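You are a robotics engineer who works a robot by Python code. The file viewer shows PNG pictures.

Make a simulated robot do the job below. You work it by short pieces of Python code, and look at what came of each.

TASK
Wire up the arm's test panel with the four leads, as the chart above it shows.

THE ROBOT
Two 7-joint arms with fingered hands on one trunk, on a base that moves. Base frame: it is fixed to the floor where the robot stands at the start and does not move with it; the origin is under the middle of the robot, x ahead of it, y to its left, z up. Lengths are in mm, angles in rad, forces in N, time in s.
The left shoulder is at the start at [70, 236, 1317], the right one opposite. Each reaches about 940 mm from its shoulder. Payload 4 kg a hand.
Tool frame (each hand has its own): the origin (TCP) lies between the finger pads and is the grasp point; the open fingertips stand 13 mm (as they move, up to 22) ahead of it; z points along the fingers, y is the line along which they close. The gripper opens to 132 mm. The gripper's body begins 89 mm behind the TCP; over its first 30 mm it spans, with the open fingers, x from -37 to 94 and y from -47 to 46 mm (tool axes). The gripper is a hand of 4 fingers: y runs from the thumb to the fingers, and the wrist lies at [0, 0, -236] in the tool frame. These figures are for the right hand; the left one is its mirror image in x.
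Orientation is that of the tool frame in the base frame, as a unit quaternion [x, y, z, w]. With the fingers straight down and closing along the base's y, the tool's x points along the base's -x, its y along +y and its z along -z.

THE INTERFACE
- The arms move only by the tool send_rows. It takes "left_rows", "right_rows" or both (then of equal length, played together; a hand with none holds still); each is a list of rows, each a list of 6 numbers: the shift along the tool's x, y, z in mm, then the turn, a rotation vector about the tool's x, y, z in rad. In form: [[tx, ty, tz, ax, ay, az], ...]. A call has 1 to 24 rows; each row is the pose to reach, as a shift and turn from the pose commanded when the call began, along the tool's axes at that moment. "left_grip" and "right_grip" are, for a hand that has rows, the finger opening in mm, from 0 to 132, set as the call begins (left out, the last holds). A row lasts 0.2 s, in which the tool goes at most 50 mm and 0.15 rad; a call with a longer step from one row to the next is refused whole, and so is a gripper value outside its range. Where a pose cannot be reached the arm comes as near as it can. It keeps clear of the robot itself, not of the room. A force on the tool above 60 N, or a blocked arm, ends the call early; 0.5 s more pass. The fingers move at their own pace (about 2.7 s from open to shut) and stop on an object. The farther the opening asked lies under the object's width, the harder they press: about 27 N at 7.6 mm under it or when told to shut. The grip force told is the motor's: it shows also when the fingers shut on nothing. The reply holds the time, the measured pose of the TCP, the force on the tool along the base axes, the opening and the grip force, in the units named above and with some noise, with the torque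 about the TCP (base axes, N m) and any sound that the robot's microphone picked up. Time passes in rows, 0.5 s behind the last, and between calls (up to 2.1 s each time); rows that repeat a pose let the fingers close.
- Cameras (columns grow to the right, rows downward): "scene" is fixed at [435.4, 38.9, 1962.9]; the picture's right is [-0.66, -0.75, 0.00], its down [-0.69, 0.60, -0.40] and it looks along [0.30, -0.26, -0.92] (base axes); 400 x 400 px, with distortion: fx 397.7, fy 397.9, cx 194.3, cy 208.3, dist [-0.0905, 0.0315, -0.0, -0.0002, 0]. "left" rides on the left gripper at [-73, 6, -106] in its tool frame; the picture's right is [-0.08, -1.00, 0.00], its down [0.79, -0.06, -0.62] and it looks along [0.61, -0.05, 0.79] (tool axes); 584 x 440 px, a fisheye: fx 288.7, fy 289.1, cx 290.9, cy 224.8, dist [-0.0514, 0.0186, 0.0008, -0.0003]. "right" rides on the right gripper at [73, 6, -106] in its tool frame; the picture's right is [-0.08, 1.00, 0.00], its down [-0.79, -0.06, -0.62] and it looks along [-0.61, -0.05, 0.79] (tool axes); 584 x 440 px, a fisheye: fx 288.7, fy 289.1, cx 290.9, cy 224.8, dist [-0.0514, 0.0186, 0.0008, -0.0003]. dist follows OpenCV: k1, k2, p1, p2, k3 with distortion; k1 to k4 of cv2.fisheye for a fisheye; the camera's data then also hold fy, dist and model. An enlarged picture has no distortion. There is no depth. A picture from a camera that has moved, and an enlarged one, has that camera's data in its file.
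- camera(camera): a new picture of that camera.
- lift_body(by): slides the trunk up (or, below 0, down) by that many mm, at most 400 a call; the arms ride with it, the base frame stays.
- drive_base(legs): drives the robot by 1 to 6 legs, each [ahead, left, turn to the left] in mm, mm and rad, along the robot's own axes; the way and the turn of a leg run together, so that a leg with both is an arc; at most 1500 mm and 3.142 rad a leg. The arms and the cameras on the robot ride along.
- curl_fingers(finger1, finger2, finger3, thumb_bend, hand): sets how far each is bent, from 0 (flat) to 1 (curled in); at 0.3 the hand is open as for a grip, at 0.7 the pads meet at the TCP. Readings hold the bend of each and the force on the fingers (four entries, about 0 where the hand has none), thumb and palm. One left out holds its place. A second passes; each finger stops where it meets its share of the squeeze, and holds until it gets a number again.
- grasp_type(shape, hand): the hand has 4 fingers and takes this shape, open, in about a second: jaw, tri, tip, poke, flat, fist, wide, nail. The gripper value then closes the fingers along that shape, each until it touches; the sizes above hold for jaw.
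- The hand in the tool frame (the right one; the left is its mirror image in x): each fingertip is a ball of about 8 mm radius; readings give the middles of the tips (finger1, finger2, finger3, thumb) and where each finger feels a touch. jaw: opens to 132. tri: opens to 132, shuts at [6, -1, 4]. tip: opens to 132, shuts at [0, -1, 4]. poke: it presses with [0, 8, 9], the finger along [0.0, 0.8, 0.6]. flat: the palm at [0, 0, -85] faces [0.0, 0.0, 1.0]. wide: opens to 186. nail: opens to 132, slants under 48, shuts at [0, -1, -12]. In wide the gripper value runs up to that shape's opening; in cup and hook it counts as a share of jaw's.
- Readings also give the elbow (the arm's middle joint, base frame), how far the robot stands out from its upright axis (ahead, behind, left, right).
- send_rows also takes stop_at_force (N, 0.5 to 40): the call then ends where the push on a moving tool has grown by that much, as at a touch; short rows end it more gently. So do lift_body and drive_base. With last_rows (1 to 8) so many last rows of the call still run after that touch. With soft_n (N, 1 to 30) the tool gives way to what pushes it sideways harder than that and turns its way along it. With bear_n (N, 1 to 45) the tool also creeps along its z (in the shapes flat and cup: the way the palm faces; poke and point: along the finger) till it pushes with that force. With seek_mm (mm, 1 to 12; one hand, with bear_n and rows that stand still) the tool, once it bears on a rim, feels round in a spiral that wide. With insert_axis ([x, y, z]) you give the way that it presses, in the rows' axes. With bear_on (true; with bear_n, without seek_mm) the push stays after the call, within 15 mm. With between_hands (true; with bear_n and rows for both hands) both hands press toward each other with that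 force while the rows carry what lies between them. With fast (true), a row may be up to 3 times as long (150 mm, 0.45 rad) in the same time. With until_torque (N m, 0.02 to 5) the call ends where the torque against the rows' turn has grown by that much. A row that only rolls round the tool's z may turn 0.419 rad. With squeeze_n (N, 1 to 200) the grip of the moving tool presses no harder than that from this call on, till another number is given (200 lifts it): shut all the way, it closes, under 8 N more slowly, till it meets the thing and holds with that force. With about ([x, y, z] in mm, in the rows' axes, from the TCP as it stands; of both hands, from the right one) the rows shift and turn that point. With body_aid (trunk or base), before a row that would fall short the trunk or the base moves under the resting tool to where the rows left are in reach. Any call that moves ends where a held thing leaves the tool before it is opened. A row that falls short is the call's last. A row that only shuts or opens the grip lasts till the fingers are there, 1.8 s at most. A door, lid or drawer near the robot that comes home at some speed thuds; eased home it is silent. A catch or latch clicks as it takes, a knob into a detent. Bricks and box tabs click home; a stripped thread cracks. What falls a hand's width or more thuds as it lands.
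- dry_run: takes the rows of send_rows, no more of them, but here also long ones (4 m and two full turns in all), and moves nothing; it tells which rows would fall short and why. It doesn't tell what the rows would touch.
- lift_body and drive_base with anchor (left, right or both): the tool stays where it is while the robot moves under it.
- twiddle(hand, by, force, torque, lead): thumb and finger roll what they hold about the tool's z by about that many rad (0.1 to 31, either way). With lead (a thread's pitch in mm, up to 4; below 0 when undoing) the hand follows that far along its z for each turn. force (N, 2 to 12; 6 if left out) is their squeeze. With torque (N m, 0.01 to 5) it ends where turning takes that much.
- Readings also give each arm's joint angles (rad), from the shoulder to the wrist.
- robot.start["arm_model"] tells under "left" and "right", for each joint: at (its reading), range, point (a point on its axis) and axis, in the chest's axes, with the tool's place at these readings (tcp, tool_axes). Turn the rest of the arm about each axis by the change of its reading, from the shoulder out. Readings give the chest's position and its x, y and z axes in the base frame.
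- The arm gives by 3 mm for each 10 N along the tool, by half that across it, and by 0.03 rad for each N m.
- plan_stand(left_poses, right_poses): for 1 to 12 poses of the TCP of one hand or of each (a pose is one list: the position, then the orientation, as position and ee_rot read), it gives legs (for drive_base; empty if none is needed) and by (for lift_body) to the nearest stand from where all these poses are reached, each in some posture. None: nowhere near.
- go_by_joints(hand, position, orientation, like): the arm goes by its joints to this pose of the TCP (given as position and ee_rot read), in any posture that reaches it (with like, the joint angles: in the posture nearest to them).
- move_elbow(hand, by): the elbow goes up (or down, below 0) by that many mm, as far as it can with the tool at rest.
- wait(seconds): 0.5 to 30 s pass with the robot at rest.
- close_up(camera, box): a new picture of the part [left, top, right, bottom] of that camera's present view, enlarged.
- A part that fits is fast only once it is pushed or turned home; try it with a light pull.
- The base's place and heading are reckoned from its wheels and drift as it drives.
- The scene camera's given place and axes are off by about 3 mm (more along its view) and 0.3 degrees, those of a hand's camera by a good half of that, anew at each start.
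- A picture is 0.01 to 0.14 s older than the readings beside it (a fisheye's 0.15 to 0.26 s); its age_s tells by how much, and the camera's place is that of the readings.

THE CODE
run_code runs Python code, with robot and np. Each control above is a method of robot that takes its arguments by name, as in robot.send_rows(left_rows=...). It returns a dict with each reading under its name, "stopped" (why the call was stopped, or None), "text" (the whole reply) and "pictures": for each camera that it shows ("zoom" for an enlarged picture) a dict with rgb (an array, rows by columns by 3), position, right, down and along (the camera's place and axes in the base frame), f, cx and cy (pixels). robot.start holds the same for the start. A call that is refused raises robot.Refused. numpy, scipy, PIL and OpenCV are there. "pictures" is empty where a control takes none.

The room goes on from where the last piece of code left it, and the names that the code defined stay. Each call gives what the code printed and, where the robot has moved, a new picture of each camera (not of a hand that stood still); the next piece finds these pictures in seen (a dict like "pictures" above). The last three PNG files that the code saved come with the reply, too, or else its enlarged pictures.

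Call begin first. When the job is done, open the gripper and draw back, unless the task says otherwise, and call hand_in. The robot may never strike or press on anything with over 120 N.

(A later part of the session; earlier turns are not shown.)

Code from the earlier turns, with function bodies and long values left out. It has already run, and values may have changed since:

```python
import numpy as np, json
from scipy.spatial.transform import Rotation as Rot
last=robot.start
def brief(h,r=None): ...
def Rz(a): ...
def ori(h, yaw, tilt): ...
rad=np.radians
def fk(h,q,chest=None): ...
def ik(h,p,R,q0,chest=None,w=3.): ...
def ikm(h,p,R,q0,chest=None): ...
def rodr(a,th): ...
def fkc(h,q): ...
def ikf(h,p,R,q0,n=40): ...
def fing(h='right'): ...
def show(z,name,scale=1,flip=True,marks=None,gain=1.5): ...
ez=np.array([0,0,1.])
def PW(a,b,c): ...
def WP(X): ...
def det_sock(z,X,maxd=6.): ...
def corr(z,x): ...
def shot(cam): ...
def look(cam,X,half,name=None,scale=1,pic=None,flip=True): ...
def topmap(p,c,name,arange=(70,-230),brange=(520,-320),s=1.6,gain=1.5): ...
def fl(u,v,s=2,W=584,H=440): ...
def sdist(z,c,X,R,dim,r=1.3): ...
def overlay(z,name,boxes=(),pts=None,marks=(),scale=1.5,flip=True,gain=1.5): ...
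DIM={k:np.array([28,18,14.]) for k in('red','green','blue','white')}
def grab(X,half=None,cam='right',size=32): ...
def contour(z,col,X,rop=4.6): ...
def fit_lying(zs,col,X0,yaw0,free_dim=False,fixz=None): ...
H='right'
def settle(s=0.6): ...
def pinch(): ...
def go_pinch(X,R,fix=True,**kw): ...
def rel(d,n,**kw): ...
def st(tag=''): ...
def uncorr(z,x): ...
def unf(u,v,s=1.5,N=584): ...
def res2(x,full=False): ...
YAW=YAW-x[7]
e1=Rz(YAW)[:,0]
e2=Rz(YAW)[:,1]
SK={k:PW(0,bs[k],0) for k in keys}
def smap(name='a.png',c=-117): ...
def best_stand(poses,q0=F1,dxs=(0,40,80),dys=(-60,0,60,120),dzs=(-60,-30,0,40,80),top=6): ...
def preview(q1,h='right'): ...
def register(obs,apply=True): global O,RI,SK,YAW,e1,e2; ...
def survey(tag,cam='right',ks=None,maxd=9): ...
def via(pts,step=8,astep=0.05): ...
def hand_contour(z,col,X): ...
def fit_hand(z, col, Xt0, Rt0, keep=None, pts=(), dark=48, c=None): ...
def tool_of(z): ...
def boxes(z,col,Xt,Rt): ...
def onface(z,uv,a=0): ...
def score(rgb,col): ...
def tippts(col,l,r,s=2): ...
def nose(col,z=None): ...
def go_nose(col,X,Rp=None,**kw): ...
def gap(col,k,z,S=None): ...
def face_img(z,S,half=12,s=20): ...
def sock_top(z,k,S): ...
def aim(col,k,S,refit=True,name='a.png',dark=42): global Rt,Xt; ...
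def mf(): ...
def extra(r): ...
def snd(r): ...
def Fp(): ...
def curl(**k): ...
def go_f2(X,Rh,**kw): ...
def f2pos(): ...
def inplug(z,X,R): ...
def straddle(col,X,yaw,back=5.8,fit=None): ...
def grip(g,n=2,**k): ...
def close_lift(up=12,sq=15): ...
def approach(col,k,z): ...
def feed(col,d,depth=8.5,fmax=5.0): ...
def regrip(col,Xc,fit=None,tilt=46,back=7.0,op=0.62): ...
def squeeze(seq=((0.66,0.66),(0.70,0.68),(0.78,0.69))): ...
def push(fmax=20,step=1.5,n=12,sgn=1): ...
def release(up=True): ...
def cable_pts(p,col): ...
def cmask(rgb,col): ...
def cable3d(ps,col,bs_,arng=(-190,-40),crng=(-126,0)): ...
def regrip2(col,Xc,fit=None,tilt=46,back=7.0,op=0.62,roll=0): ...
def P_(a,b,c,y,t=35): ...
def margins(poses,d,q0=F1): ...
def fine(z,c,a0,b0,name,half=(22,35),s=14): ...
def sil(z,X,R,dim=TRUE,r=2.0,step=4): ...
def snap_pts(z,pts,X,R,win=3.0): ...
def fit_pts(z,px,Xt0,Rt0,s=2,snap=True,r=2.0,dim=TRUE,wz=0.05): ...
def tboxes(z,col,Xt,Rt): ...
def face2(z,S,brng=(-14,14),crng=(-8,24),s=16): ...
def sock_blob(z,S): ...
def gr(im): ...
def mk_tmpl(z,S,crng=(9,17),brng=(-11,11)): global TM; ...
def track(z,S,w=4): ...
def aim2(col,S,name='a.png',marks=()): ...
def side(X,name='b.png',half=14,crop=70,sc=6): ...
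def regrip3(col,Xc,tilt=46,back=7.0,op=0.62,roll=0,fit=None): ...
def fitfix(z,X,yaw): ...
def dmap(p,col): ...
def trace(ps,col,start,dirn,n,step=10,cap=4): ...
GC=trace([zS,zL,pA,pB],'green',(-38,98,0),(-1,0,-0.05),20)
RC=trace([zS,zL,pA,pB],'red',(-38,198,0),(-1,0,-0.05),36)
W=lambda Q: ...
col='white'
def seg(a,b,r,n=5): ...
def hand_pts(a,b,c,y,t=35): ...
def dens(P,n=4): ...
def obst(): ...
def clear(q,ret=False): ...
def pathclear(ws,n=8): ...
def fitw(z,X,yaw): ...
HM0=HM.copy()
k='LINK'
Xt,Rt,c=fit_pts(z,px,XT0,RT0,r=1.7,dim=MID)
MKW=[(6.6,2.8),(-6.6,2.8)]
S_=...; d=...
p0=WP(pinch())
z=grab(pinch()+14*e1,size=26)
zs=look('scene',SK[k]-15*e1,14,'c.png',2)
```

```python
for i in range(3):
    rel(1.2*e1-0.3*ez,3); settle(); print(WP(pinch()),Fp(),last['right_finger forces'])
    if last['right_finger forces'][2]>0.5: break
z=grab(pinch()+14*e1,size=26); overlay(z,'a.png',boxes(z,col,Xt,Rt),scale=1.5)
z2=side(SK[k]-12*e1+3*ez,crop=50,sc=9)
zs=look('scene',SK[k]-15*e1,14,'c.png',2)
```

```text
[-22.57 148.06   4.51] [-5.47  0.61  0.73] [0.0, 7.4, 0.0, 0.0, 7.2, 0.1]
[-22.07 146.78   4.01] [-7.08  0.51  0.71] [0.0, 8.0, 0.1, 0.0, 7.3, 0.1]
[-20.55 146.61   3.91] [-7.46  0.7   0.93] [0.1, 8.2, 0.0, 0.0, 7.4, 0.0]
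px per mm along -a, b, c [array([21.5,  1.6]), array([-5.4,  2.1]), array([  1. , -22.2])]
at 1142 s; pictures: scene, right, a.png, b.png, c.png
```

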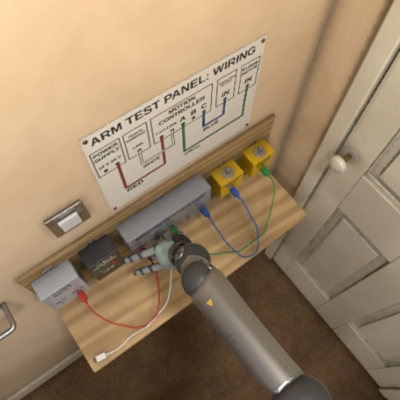

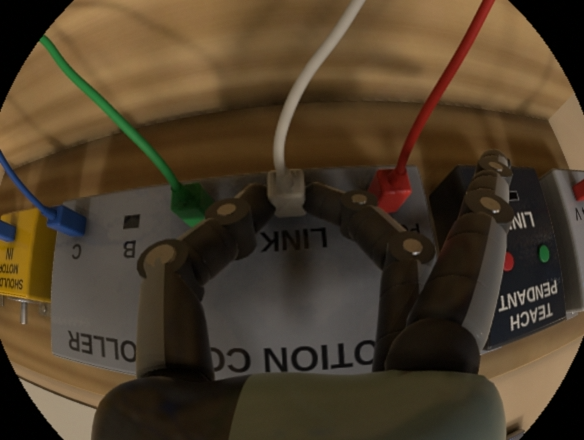

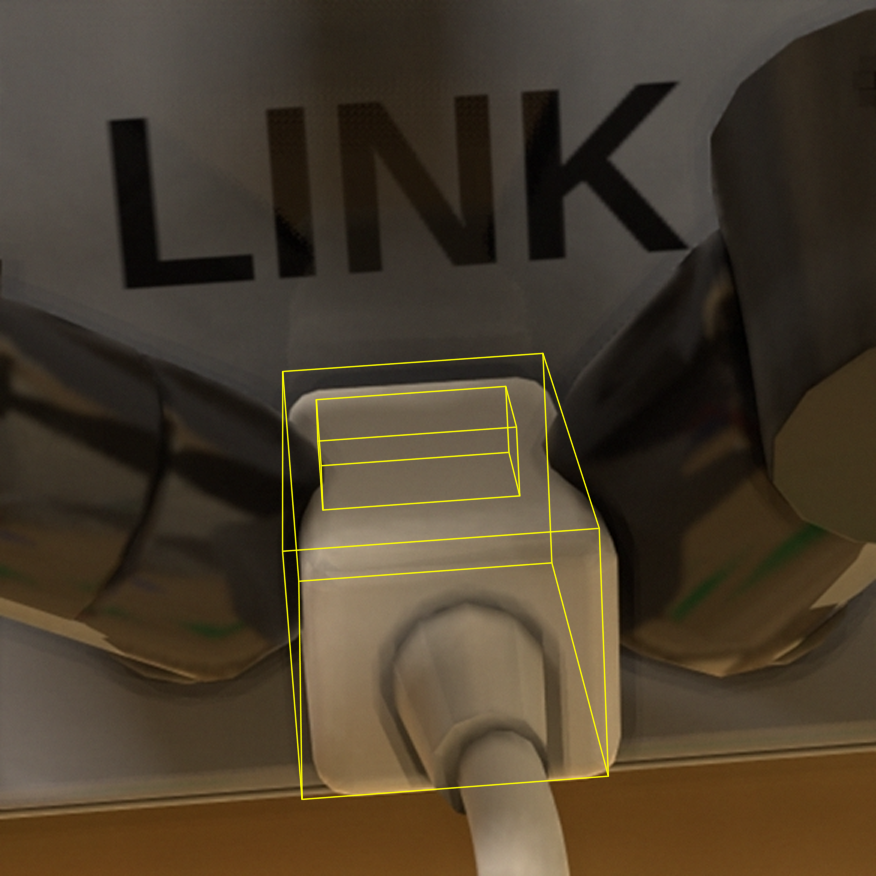

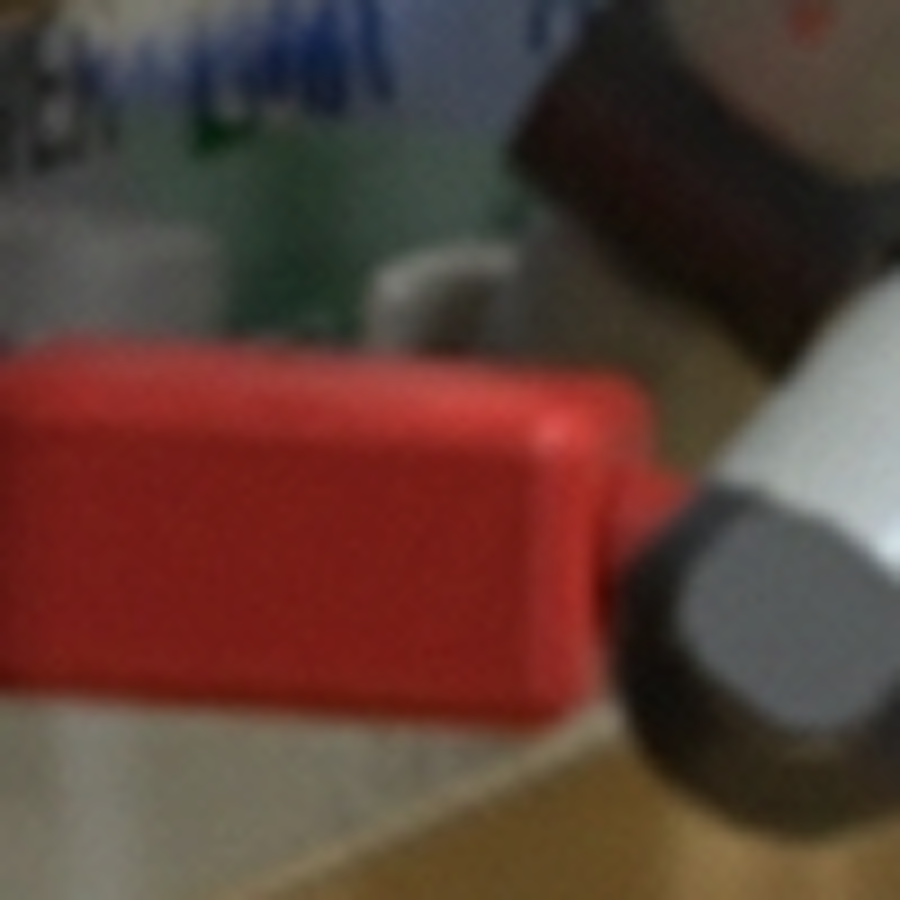

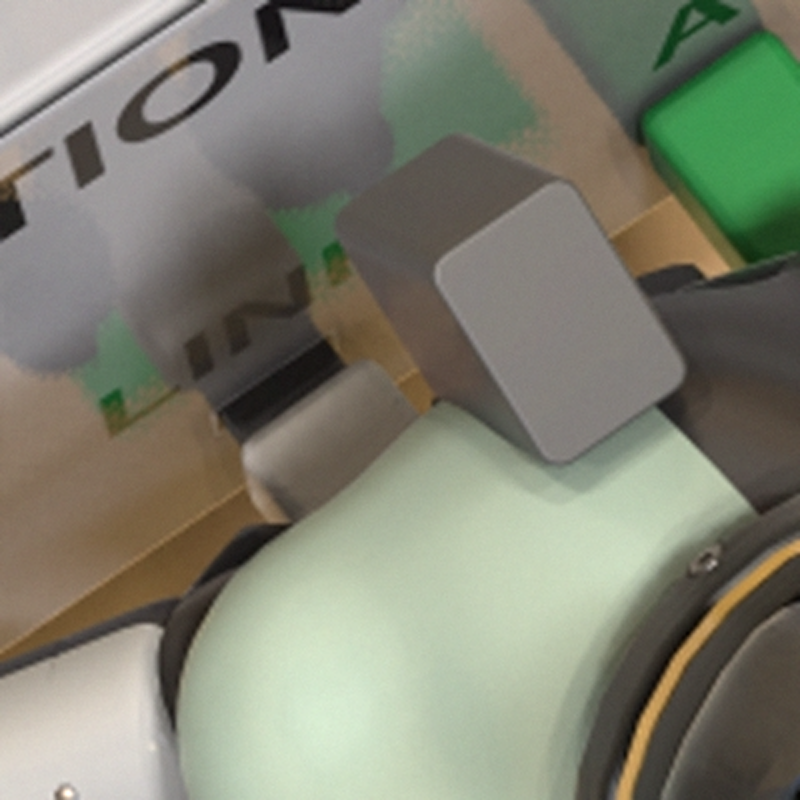

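```python
def regrip4(Xc,tilt=44,back=7.0,op=0.635,roll=10):
    for i in range(3):
        F=Fp()
        if abs(F[0])<1.5: break
        push(99,min(2.5,abs(F[0])/2.6),1,sgn=np.sign(F[0]))
    curl(finger2=op,thumb_bend=op); fing()
    Rr=Rot.from_rotvec(e1*rad(roll)).as_matrix()@ori(H,YAW,rad(tilt))
    h=(pinch()-Xc)@ez
    go_pinch(Xc-back*e1+h*ez,Rr,step=2,astep=0.035,fix=False); st(); fing()
    go_pinch(Xc-back*e1+0.3*ez,Rr,step=1.5,astep=0.035); st(); fing()
    z=grab(Xc,size=26); overlay(z,'a.png',[(Xc,Rz(YAW),DIM[col])],marks=[pinch()],gain=1.7)
    return z
z=regrip4(PW(-18.8,147.2,0))
z2=look('left',SK[k]-20*e1,12,'b.png',1.5)
```

```text
[-20.22 148.74   3.71] [-2.77  0.04  0.34] [0.1, 7.4, 0.0, 0.0, 7.4, 0.0] []
    [-21.7  147.32   3.91] [ 1.04  0.85 -0.4 ] [0.1, 6.7, 0.0, 0.1, 6.4, 0.0] []
fingers bend [0.04, 0.63, 0.0, 0.63] tips [[22.4, 97.7, -7.9], [0.4, 19.6, 5.2], [-22.7, 102.9, -12.9], [-0.8, -21.7, 3.7]] ff [0.0, 0.1, 0.0, 0.0, 0.1, 0.0] w 107.7 0.1
 pinch [-24.69 148.12   2.7 ] F [-0.42  0.27  0.  ] w 107.2 0.1 stop None []
fingers bend [0.06, 0.63, 0.0, 0.63] tips [[22.4, 97.7, -7.9], [0.4, 19.6, 5.2], [-22.7, 102.9, -12.9], [-0.8, -21.7, 3.7]] ff [0.1, 0.0, 0.0, 0.0, 0.0, 0.0] w 107.2 0.1
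 pinch [-26.67 147.09   0.83] F [-0.62  0.25 -0.8 ] w 106.9 0.0 stop None []
fingers bend [0.05, 0.63, 0.0, 0.63] tips [[23.2, 96.9, -8.0], [0.4, 19.6, 5.2], [-22.7, 102.9, -12.9], [-0.8, -21.7, 3.7]] ff [0.0, 0.0, 0.1, 0.0, 0.0, 0.0] w 106.9 0.0
at 1151 s; pictures: scene, right, a.png, b.png
```

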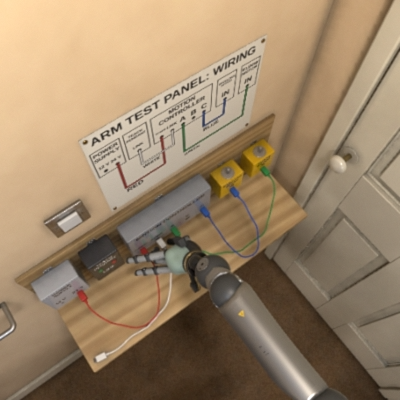

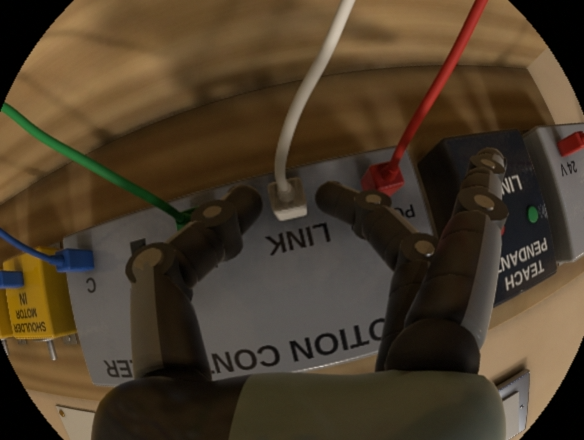

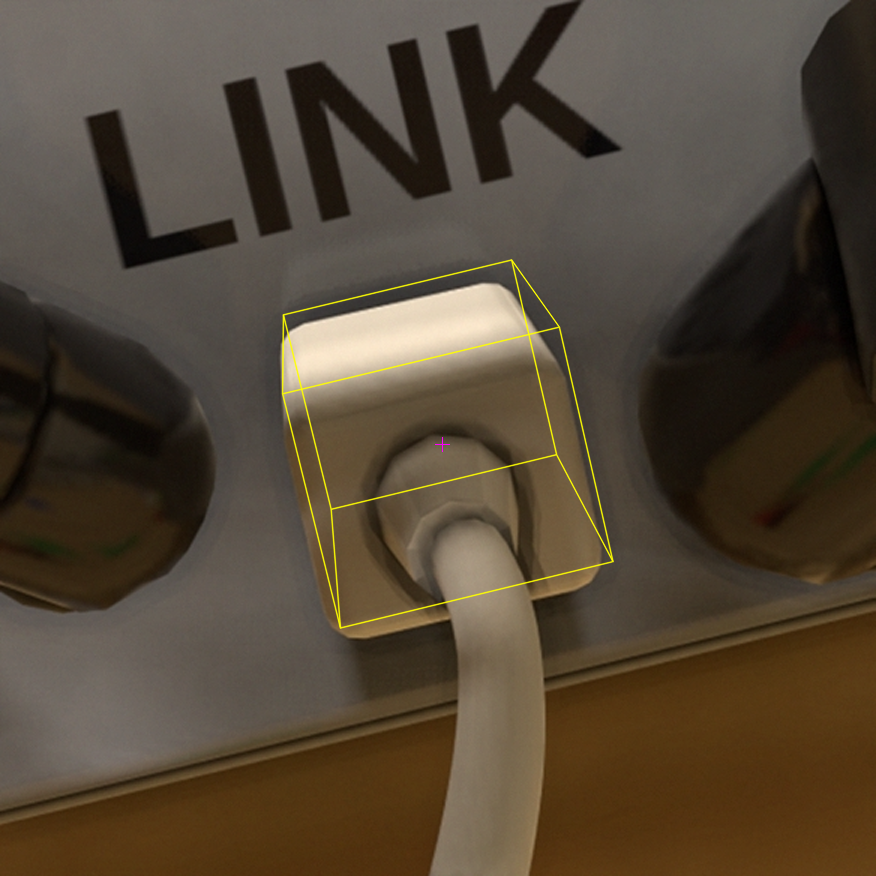

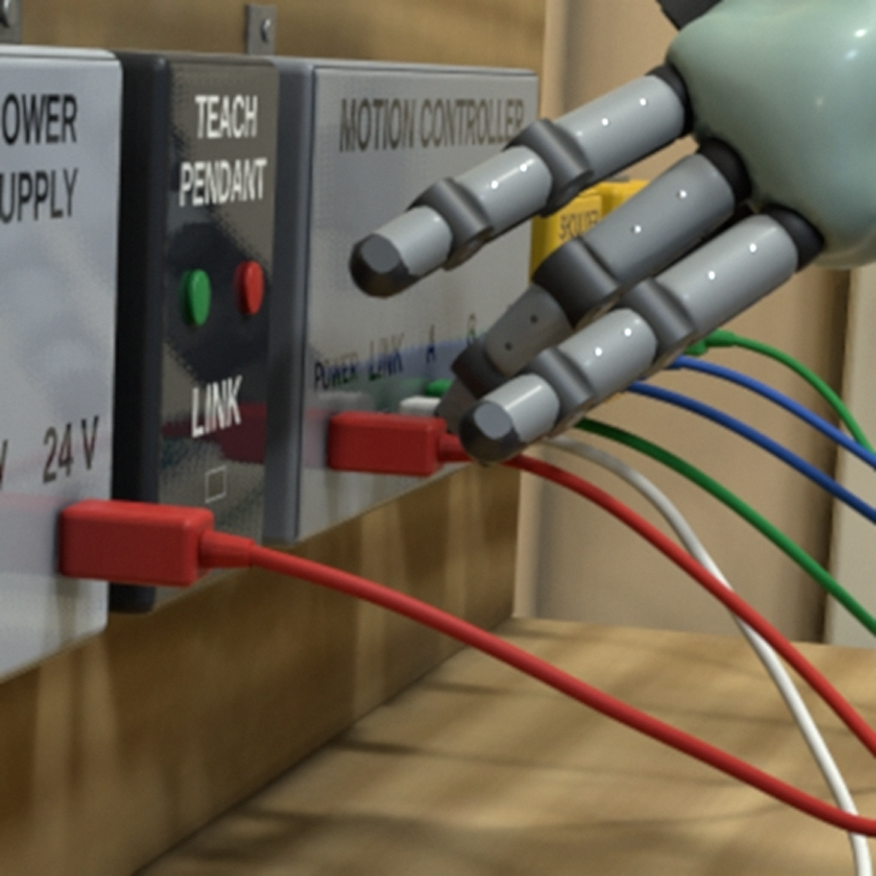

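```python
rel(-0.7*e2-1.4*ez+0.5*e1,3); settle(); st()
grip(22,squeeze_n=200); grip(0,squeeze_n=200); curl(finger1=0,finger3=0); settle(); fing(); st(); print(Fp(), last['right_touch'])
res=push(22,1.6,14); print(res, last['right_touch'])
z2=side(SK[k]-12*e1+3*ez,crop=50,sc=9); zs=look('scene',SK[k]-15*e1,14,'c.png',2)
```

```text
pinch [-28.16 146.87  -0.27] F [ 0.51 -0.16 -0.5 ] w 105.3 0.1 stop None []
tip bend [0.04, 0.64, 0.01, 0.63] tips [[23.3, 98.2, -9.4], [-0.3, 17.9, 5.1], [-22.9, 102.9, -11.7], [-0.2, -19.9, 2.9]] ff [0.0, 0.0, 0.0, 0.0, 0.0, 0.0] w 23.3 0.0
tip bend [0.15, 0.68, 0.15, 0.66] tips [[23.1, 90.0, -1.9], [0.4, 13.4, 4.2], [-22.9, 89.3, -1.2], [0.3, -13.1, 2.6]] ff [0.0, 24.2, 0.0, 0.1, 23.5, 0.0] w 12.4 26.6
fingers bend [0.01, 0.67, 0.0, 0.66] tips [[22.7, 102.1, -11.5], [0.4, 13.4, 4.2], [-23.2, 102.8, -12.6], [0.3, -13.1, 2.6]] ff [0.0, 24.3, 0.0, 0.0, 23.4, 0.0] w 104.1 24.0
 pinch [-27.78 147.1   -0.57] F [0.63 0.95 0.5 ] w 104.1 24.0 stop None []
[1.3  0.68 0.1 ] [None, [0.3, 7.8, 3.9], None, [1.2, -8.3, 3.3]]
    [-24.6  147.26   0.22] [-3.08  0.8   0.05] [0.0, 24.9, 0.0, 0.0, 24.0, 0.0] []
    [-24.42 147.56   0.12] [-5.15  0.52  0.17] [0.0, 24.9, 0.0, 0.1, 24.6, 0.0] []
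    [-25.84 147.75  -0.88] [-8.28  0.11 -0.14] [0.1, 25.6, 0.1, 0.1, 25.5, 0.0] []
    [-24.69 147.14  -1.29] [-11.24   0.41   0.26] [0.0, 26.3, 0.1, 0.0, 26.2, 0.1] []
    [-22.26 148.05  -0.79] [-10.35   0.47   0.28] [0.0, 26.5, 0.0, 0.1, 25.9, 0.0] []
    [-20.85 149.15  -0.59] [-9.37 -0.67  0.19] [0.0, 25.9, 0.1, 0.0, 26.5, 0.1] ['heard: snap']
snap [None, [-0.1, 7.9, 4.3], None, [0.4, -8.3, 3.3]]
px per mm along -a, b, c [array([21.5,  1.6]), array([-5.4,  2.1]), array([  1. , -22.2])]
at 1162 s; pictures: scene, right, b.png, c.png
```

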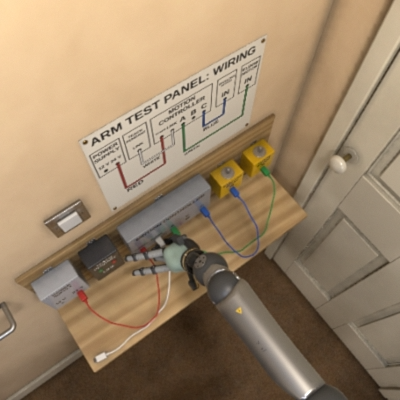

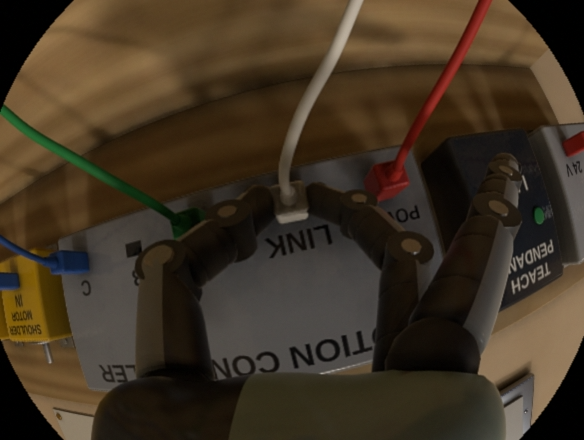

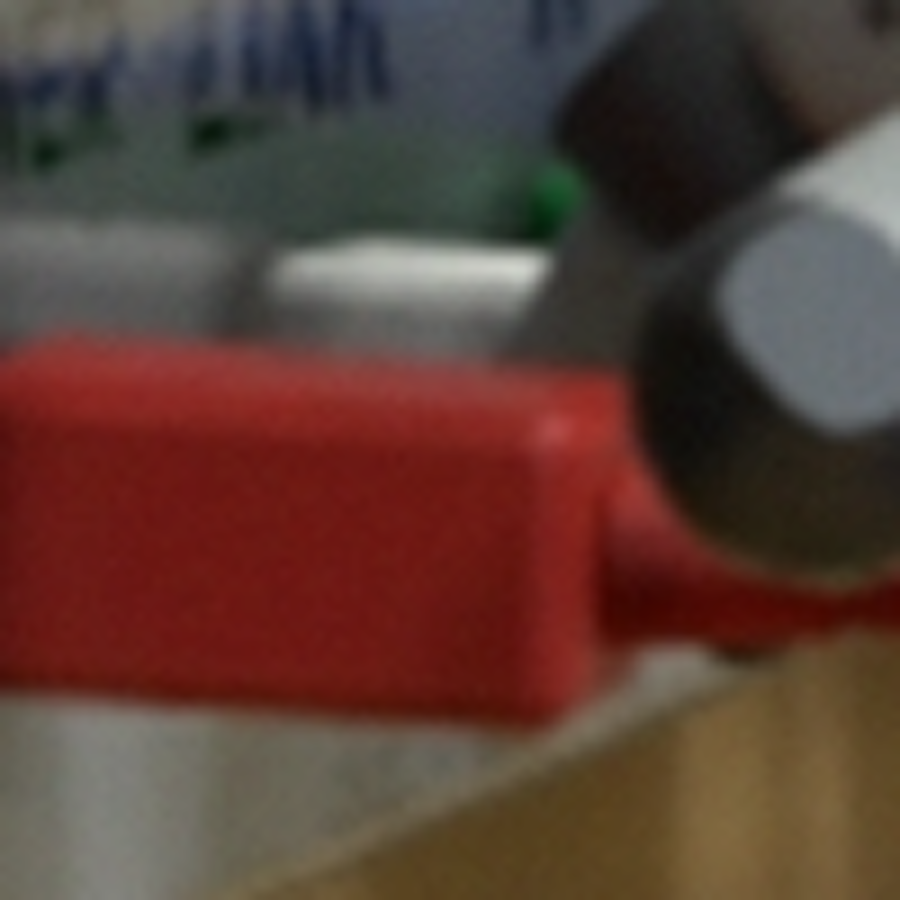

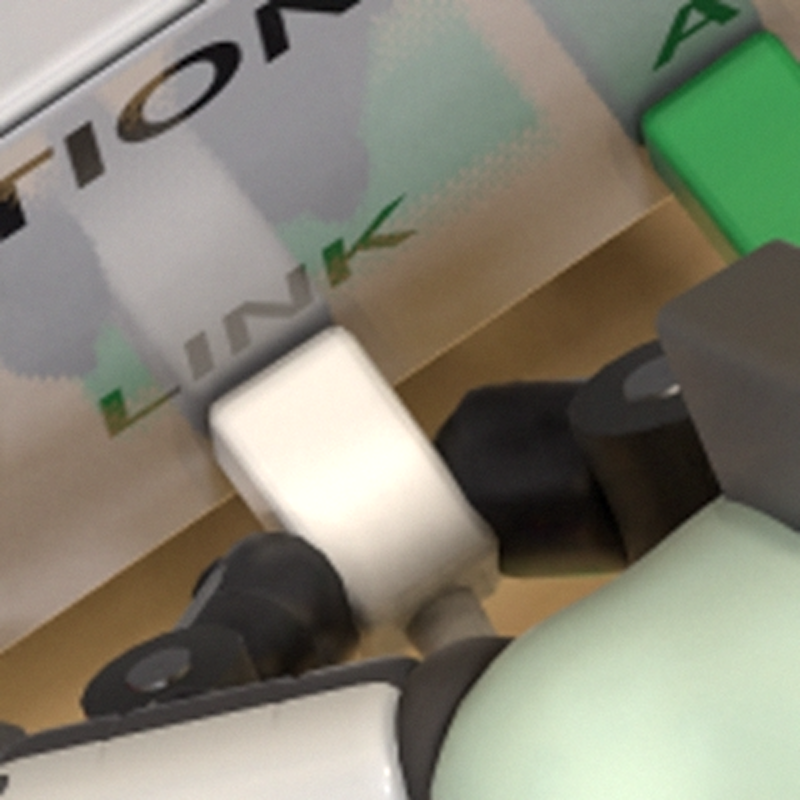

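```python
def release2(g=24):
    for i in range(4):
        F=Fp()
        if abs(F[0])<3: break
        push(99,min(4,abs(F[0])/2.2),1,sgn=np.sign(F[0]))
    grip(g); st()
    rel(-16*e1+30*ez,8,stop_at_force=4); st()
push(3.0,1.8,12,sgn=-1); push(14,2.0,10); release2()
via([(-90,170,70,0)])
via([(-150,330,60,10)],step=12); settle(); pA=shot('right'); show(pA,'a.png',1.5)
smap('c.png'); zL=look('left',PW(-110,300,-50),65,'b.png',1.5)
```

```text
[-19.84 147.93   0.61] [-6.    0.24 -0.17] [0.1, 25.9, 0.0, 0.1, 25.8, 0.1] []
    [-20.24 148.1    0.13] [-0.27 -0.31  0.  ] [0.0, 25.2, 0.1, 0.1, 25.7, 0.0] []
    [-21.29 148.71  -0.27] [ 3.02 -2.39 -0.29] [0.0, 24.3, 0.0, 0.0, 26.3, 0.1] []
    [-21.08 148.54  -0.57] [ 0.06 -0.04 -0.02] [0.0, 25.1, 0.1, 0.0, 25.3, 0.1] []
    [-20.77 148.35  -0.28] [-4.24  0.02 -0.01] [0.1, 25.4, 0.0, 0.1, 25.4, 0.1] []
    [-19.67 148.25   0.51] [-9.16  0.63 -0.56] [0.1, 26.0, 0.0, 0.0, 25.5, 0.0] []
    [-19.26 148.08   0.3 ] [-13.85   0.21  -0.15] [0.1, 26.6, 0.1, 0.1, 26.4, 0.1] []
    [-18.81 147.41  -0.8 ] [-17.83  -0.22   1.53] [0.0, 27.3, 0.1, 0.0, 27.7, 0.0] []
    [-19.11 147.39  -0.6 ] [-12.32  -0.34   0.48] [0.1, 27.0, 0.0, 0.0, 26.8, 0.0] []
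    [-21.21 147.52  -0.98] [-2.77 -0.31 -0.34] [0.0, 26.0, 0.1, 0.0, 26.2, 0.0] []
tip bend [0.03, 0.63, 0.02, 0.63] tips [[23.0, 98.2, -8.4], [-0.5, 20.0, 5.7], [-23.3, 101.6, -12.0], [0.3, -21.4, 3.7]] ff [0.0, 0.0, 0.0, 0.0, 0.1, 0.1] w 23.6 0.1
 pinch [-19.67 147.24   1.03] F [ 0.43 -0.37  0.3 ] w 23.6 0.1 stop None []
 pinch [-35.92 147.26  31.63] F [-0.08 -0.21 -0.6 ] w 24.5 0.0 stop None []
(-90, 170, 70, 0) pinch [-90.46 169.67  69.24] F [0.6  0.05 0.7 ] w 24.5 0.1 stop None []
(-150, 330, 60, 10) pinch [-148.47  331.05   58.63] F [0.2  0.02 0.1 ] w 24.5 0.0 stop None []
at 1182 s; pictures: scene, right, a.png, c.png, b.png
```

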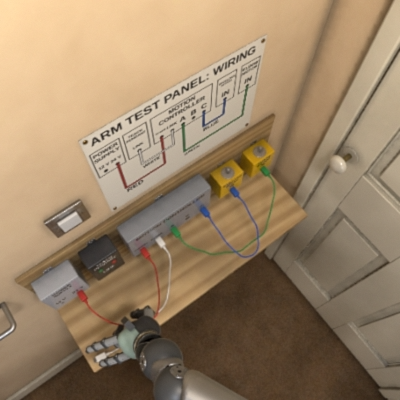

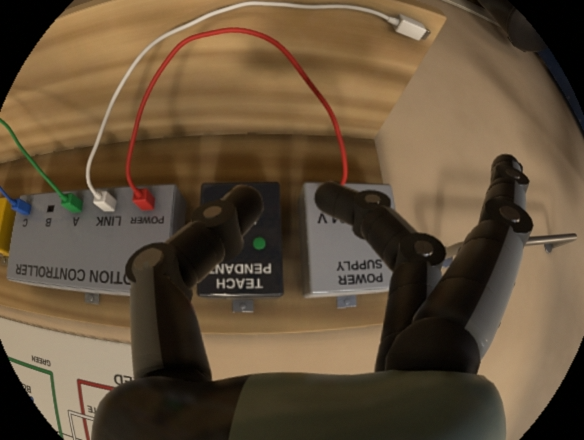

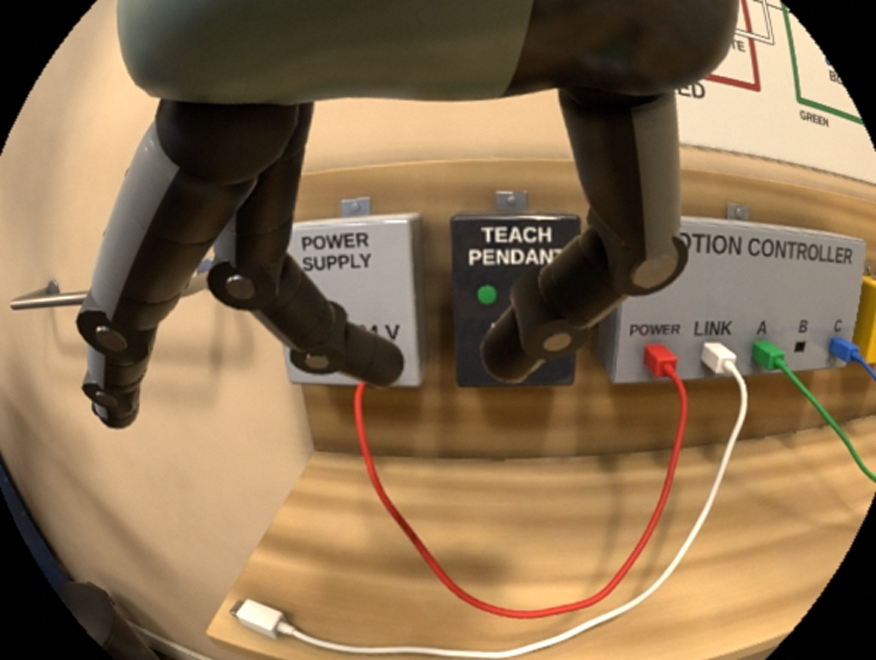

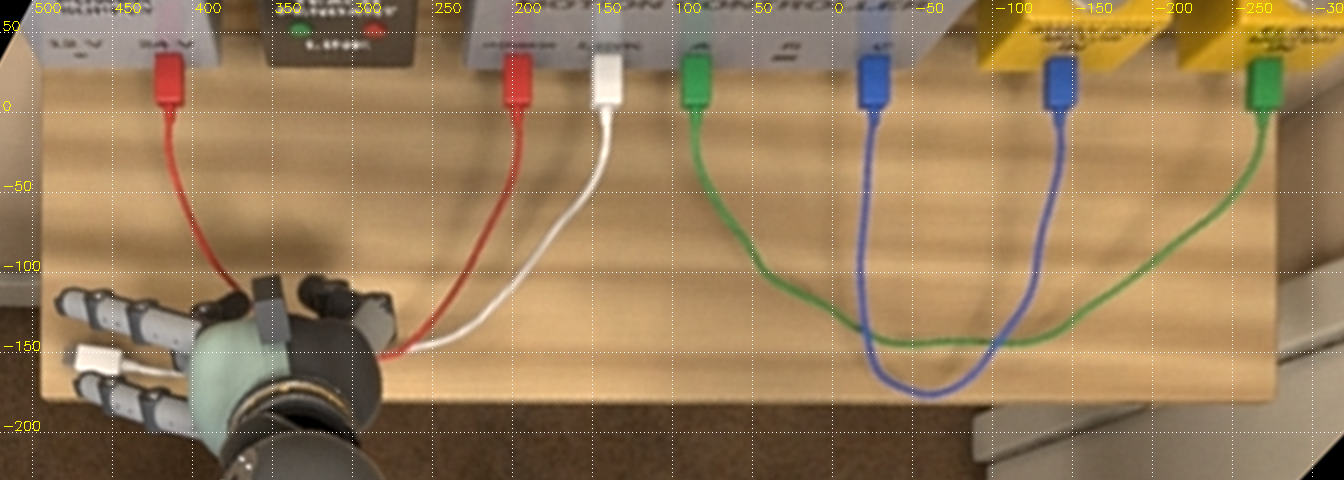

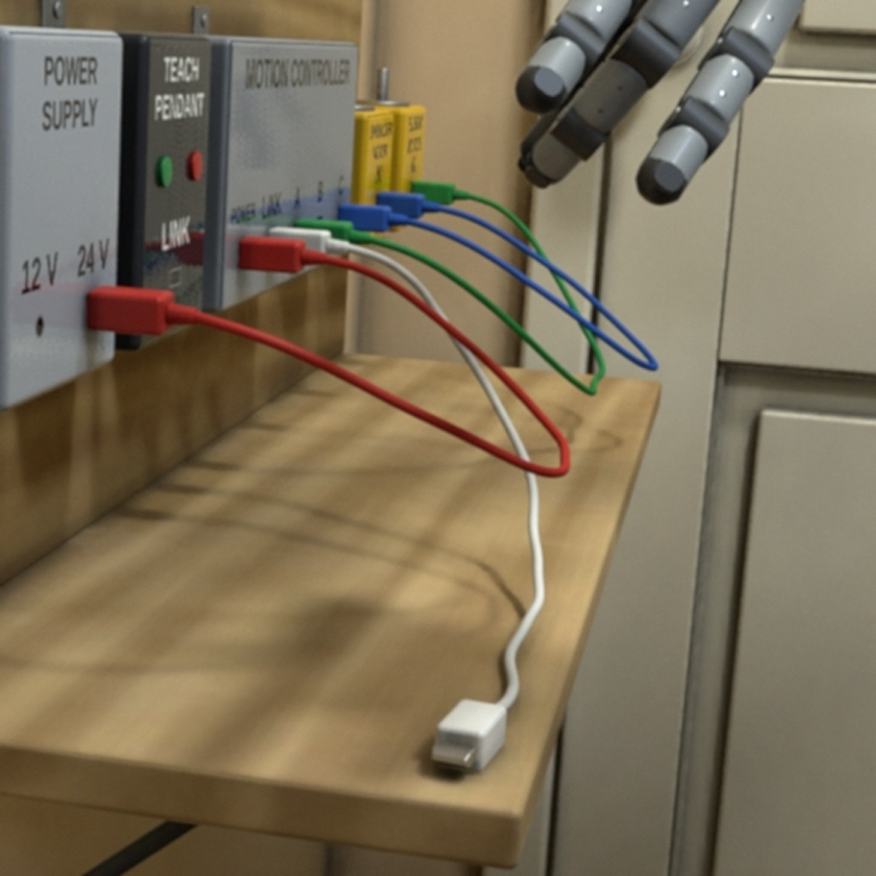

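```python
X0=PW(-151,453,-118); z=look('right',X0,28,pic=pA); fine(z,-118,-151,453,'c.png',half=(25,35))
HM=HM0.copy(); CABS=[GC,RC]; PLUGS=[-2,98,148,198,393]; OB=obst()
for y in (84,78,72):
    for c_ in (-113,-100,-80,-60): print(y,c_,clear((-151.5,450,c_,y),True))
for ws in ([(-150,330,60,10),(-190,440,20,60),(-200,452,-96,78),(-152,450,-100,82)],[(-150,330,60,10),(-165,470,20,60),(-152,500,-96,82),(-152,450,-100,82)]): print(np.round(pathclear(ws),1))
```

```text
84 -113 (-5.0, [78.0, 6.0, -115.0], [-160.0, 312.0, -56.0])
84 -100 (-2.7, [78.0, 6.0, -115.0], [-160.0, 312.0, -56.0])
84 -80 (12.7, [78.0, 6.0, -115.0], [-157.0, 319.0, -55.0])
84 -60 (18.3, [0.0, -58.0, -55.0], [-84.0, 380.0, -12.0])
78 -113 (2.2, [12.0, -18.0, -112.0], [-126.0, 353.0, -36.0])
78 -100 (8.1, [12.0, -18.0, -112.0], [-122.0, 356.0, -34.0])
78 -80 (15.7, [0.0, -49.0, -67.0], [-101.0, 372.0, -20.0])
78 -60 (15.4, [0.0, -58.0, -55.0], [-89.0, 378.0, -14.0])
72 -113 (8.7, [12.0, -18.0, -112.0], [-129.0, 349.0, -38.0])
72 -100 (14.3, [12.0, -18.0, -112.0], [-126.0, 353.0, -36.0])
72 -80 (14.9, [0.0, -49.0, -67.0], [-103.0, 371.0, -22.0])
72 -60 (13.5, [0.0, -58.0, -55.0], [-93.0, 376.0, -16.0])
[69.7 39.3  1.4]
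[64.7 29.5  1.4]
at 1182 s; pictures: c.png
```

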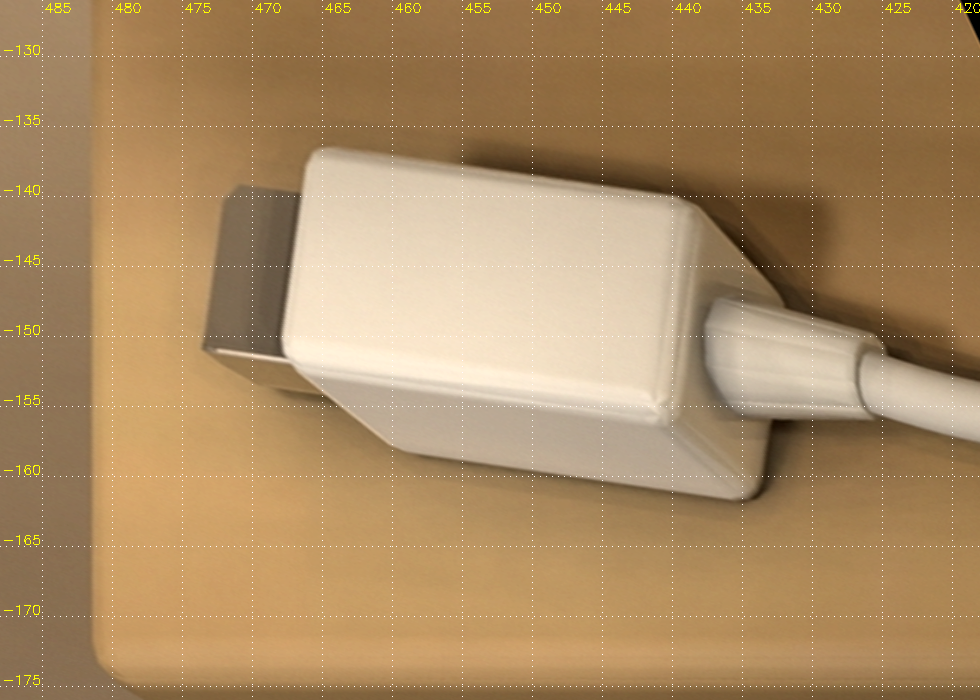

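```python
ok=via([(-170,430,40,55),(-156,447,-30,81),(-151,446,-80,81)],step=10,astep=0.07); grip(24); brief('right')
X0=PW(-149.3,449.5,-118)
z=grab(X0); X,R,dim,cs=fit_lying([z],col,X0,YAW+rad(82.5),fixz=X0[2])
overlay(z,'a.png',[(X,R,DIM[col])],cs[0],marks=[pinch()]); z2=look('left',PW(-140,380,-60),45,'b.png',1.5)
```

```text
(-170, 430, 40, 55) pinch [-171.31  430.28   41.35] F [ 0.38  0.33 -0.3 ] w 24.5 0.0 stop None []
(-156, 447, -30, 81) pinch [-155.3   446.87  -31.67] F [-0.22  0.18  0.  ] w 24.5 0.1 stop None []
(-151, 446, -80, 81) pinch [-152.69  445.18  -79.94] F [-0.25 -0.62 -0.3 ] w 24.5 0.0 stop None []
tip bend [0.01, 0.63, 0.02, 0.62] tips [[23.9, 101.9, -11.8], [-0.5, 20.0, 5.7], [-23.3, 100.7, -10.7], [-0.5, -22.9, 3.4]] ff [0.0, 0.0, 0.0, 0.0, 0.0, 0.0] w 24.5 0.1
right t 1188.4 p [642.6, 182.7, 870.5] F [-0.1, -0.3, 0.3] T [-0.03, 0.0, 0.03] w 24.5 0.1 stop None elb [326.4, -64.1, 1255.9] q [-0.284, 2.124, 0.01, 2.107, -0.426, 0.597, -0.358]
white abc [-150.3   449.34 -118.  ] yaw 81.7 dim [27.7 15.7 13.7] inl 0.74 off [0.   0.07]
at 1189 s; pictures: scene, right, a.png, b.png
```

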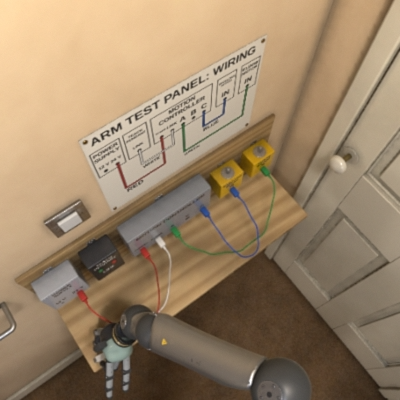

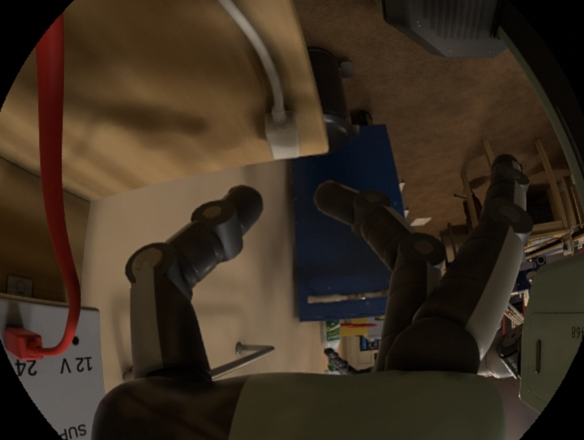

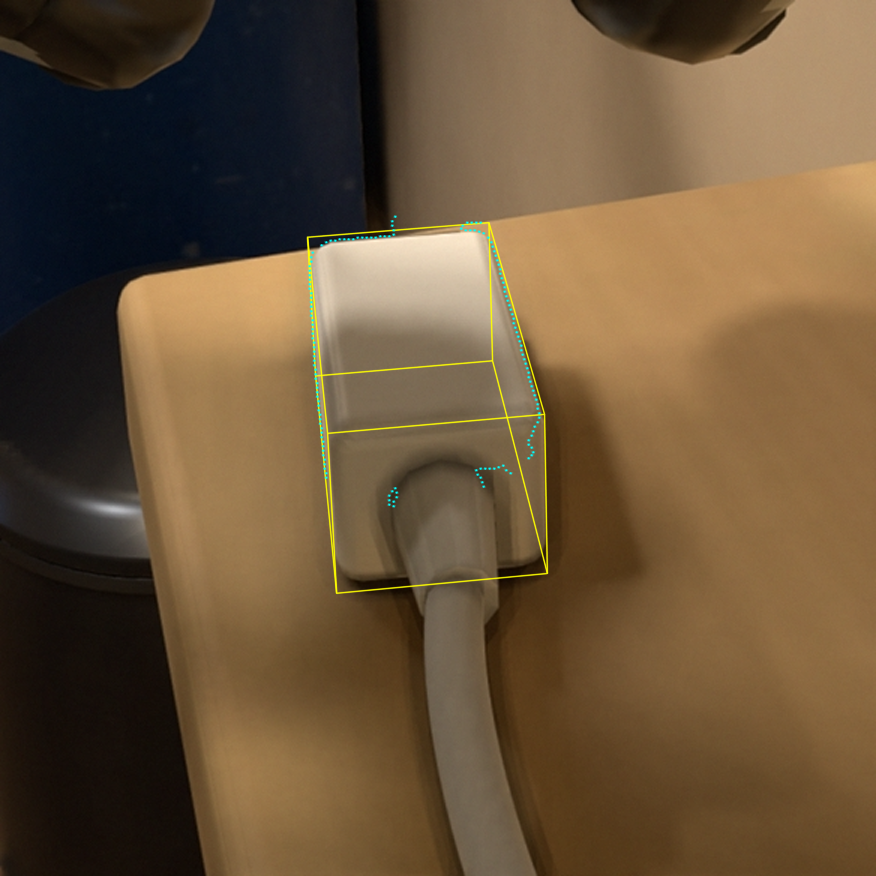

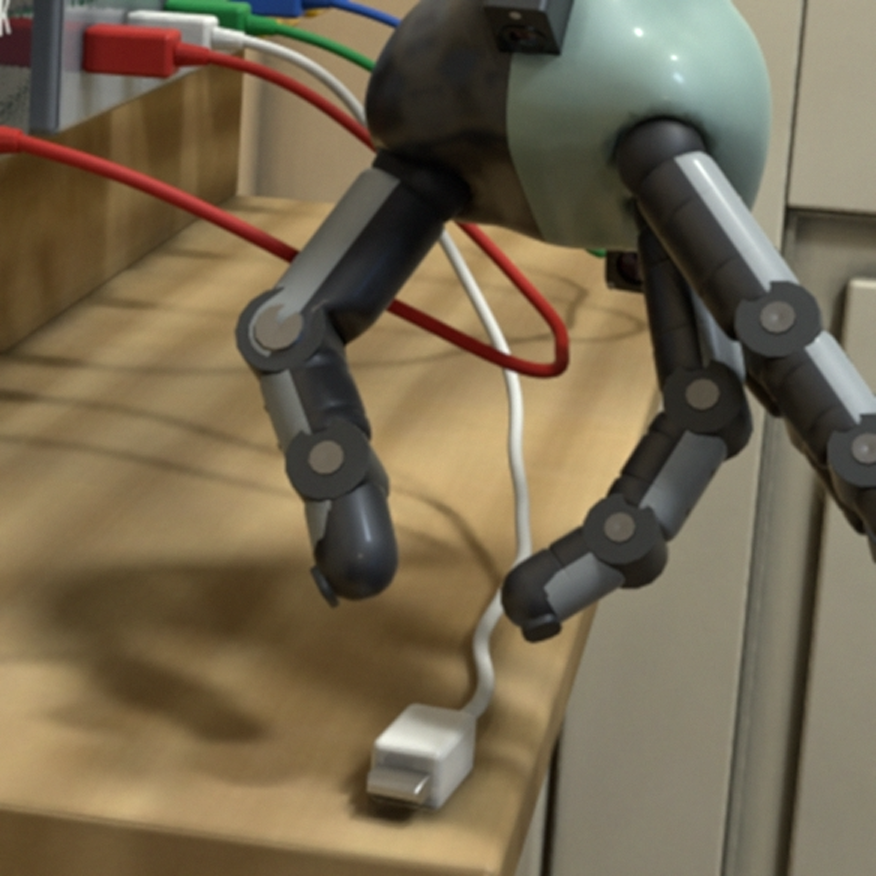

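```python
Xw=X.copy(); yaw=YAW+rad(82)
X,R=straddle(col,Xw,yaw,back=3.8,fit=lambda z,X,y:(Xw,Rz(yaw)))
fing(); z2=look('left',PW(-140,400,-80),30,'b.png',1.5)
```

```text
pinch [-151.8   445.39 -105.65] F [-0.1  1.3  1. ] w 24.5 0.0 stop None []
pinch in plug [-2.02  3.06 14.77]
touch pinch [-149.11  443.19 -113.65] F [-0.35 -0.63  1.5 ] w 24.3 0.0 stop stopped in row 12 (right hand): the force on the tool changed by as much as was asked; the commanded pose now lies on the row's line, as far along as the tool got []
[None, None, None, [6.1, -23.7, 15.5]] [-0.36 -0.61  1.28]
pinch in plug [-4.19 -1.56  5.45]
tip bend [0.01, 0.63, 0.02, 0.63] tips [[23.9, 101.9, -11.8], [-0.5, 20.0, 5.7], [-23.3, 100.7, -10.7], [-0.1, -21.9, 4.0]] ff [0.1, 0.1, 0.1, 0.0, 1.1, 0.1] w 24.0 0.1
at 1197 s; pictures: scene, right, a.png, b.png
```

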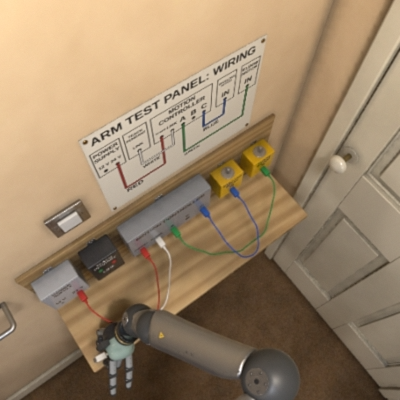

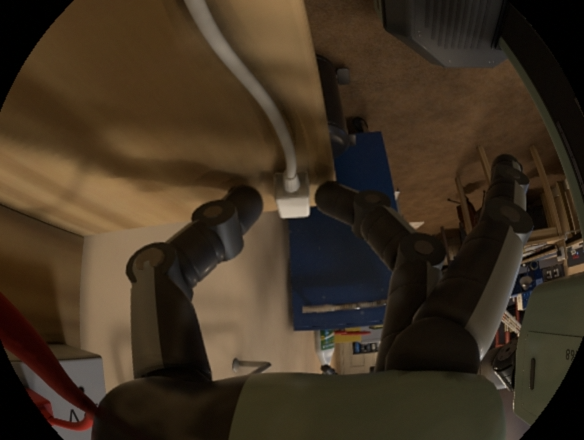

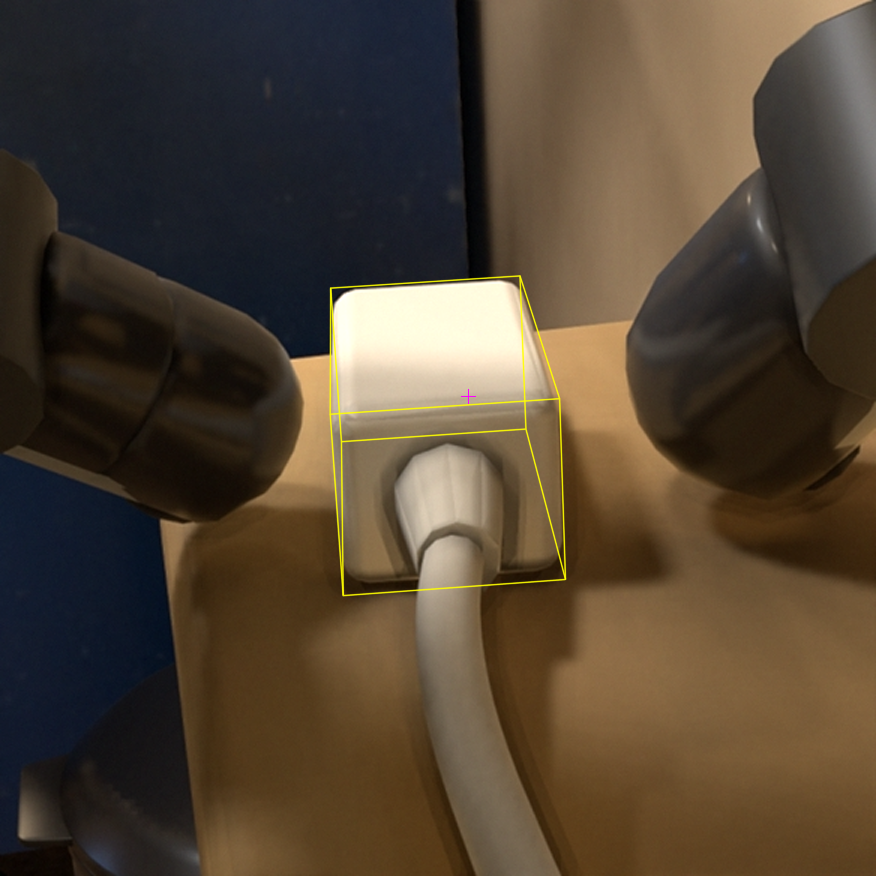

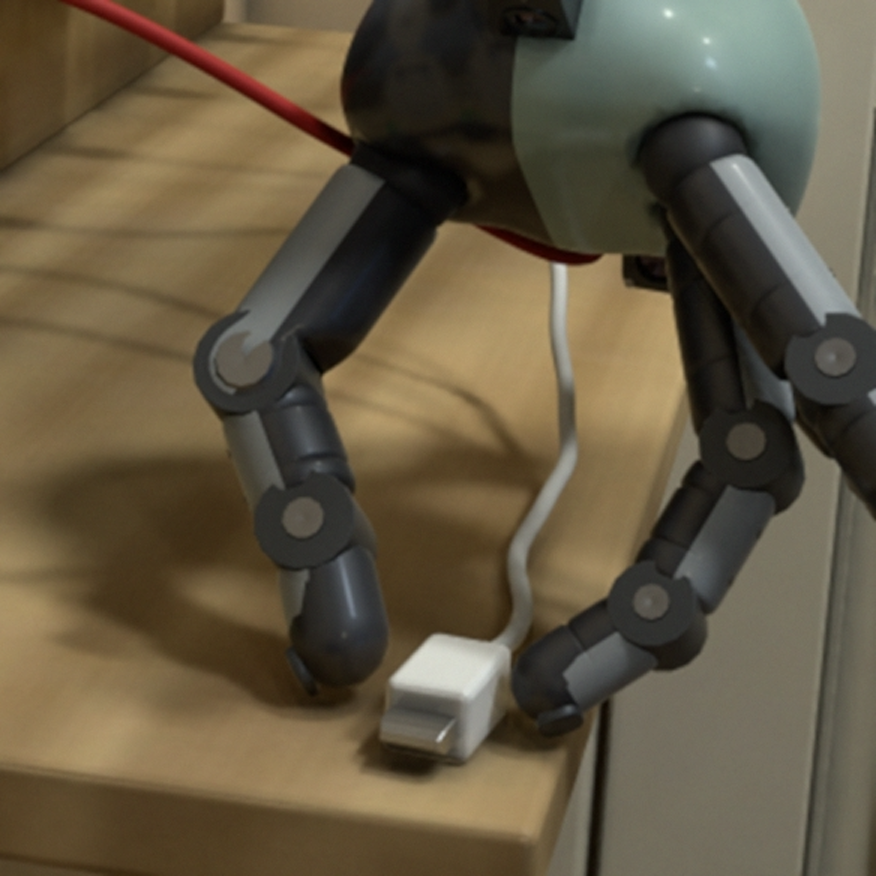

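```python
z=close_lift(up=12); show(z,'a.png',1.5)
ok=via([(-185,428,-95,72),(-215,395,-45,52)],step=6,astep=0.04); fing()
z2=look('left',PW(-150,330,-50),60,'b.png',1.5); smap('c.png');
```

```text
tip bend [0.09, 0.67, 0.1, 0.66] tips [[22.8, 96.8, -6.0], [0.1, 14.5, 5.0], [-22.6, 93.3, -4.5], [0.7, -15.3, 2.4]] ff [0.0, 7.8, 0.1, 0.0, 8.9, 0.1] w 12.7 6.8
tip bend [0.19, 0.67, 0.18, 0.66] tips [[23.3, 85.4, -0.1], [0.1, 14.5, 5.0], [-22.5, 86.3, -0.1], [0.7, -15.3, 2.4]] ff [0.0, 6.5, 0.1, 0.0, 7.5, 0.0] w 12.7 6.4
[-0.37 -0.25  0.9 ]
tip bend [0.26, 0.67, 0.25, 0.66] tips [[22.9, 79.0, 3.5], [0.1, 14.5, 5.0], [-23.1, 79.1, 2.7], [0.7, -15.3, 2.4]] ff [0.1, 5.9, 0.0, 0.1, 6.0, 0.0] w 12.6 7.2
lift pinch [-148.86  443.81 -101.95] F [ 0.71 -0.04  0.  ] w 103.4 6.1 stop None []
fingers bend [0.04, 0.67, 0.01, 0.66] tips [[23.1, 100.1, -11.5], [0.1, 14.5, 5.0], [-23.4, 102.0, -11.9], [0.7, -15.3, 2.4]] ff [0.0, 5.9, 0.0, 0.0, 6.1, 0.1] w 103.4 6.1
[None, [0.2, 7.4, 4.8], None, [-0.3, -8.0, 2.6]]
(-185, 428, -95, 72) pinch [-184.8   426.28  -95.05] F [-0.54  0.46 -0.4 ] w 103.4 5.9 stop None []
(-215, 395, -45, 52) pinch [-215.86  395.92  -44.05] F [ 0.16 -0.79 -0.6 ] w 103.6 6.1 stop None []
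fingers bend [0.04, 0.67, 0.01, 0.66] tips [[23.1, 100.1, -11.5], [0.1, 14.5, 5.0], [-23.4, 102.0, -11.9], [0.7, -15.3, 2.4]] ff [0.0, 6.1, 0.0, 0.0, 6.0, 0.0] w 103.6 6.1
at 1207 s; pictures: scene, right, a.png, b.png, c.png
```

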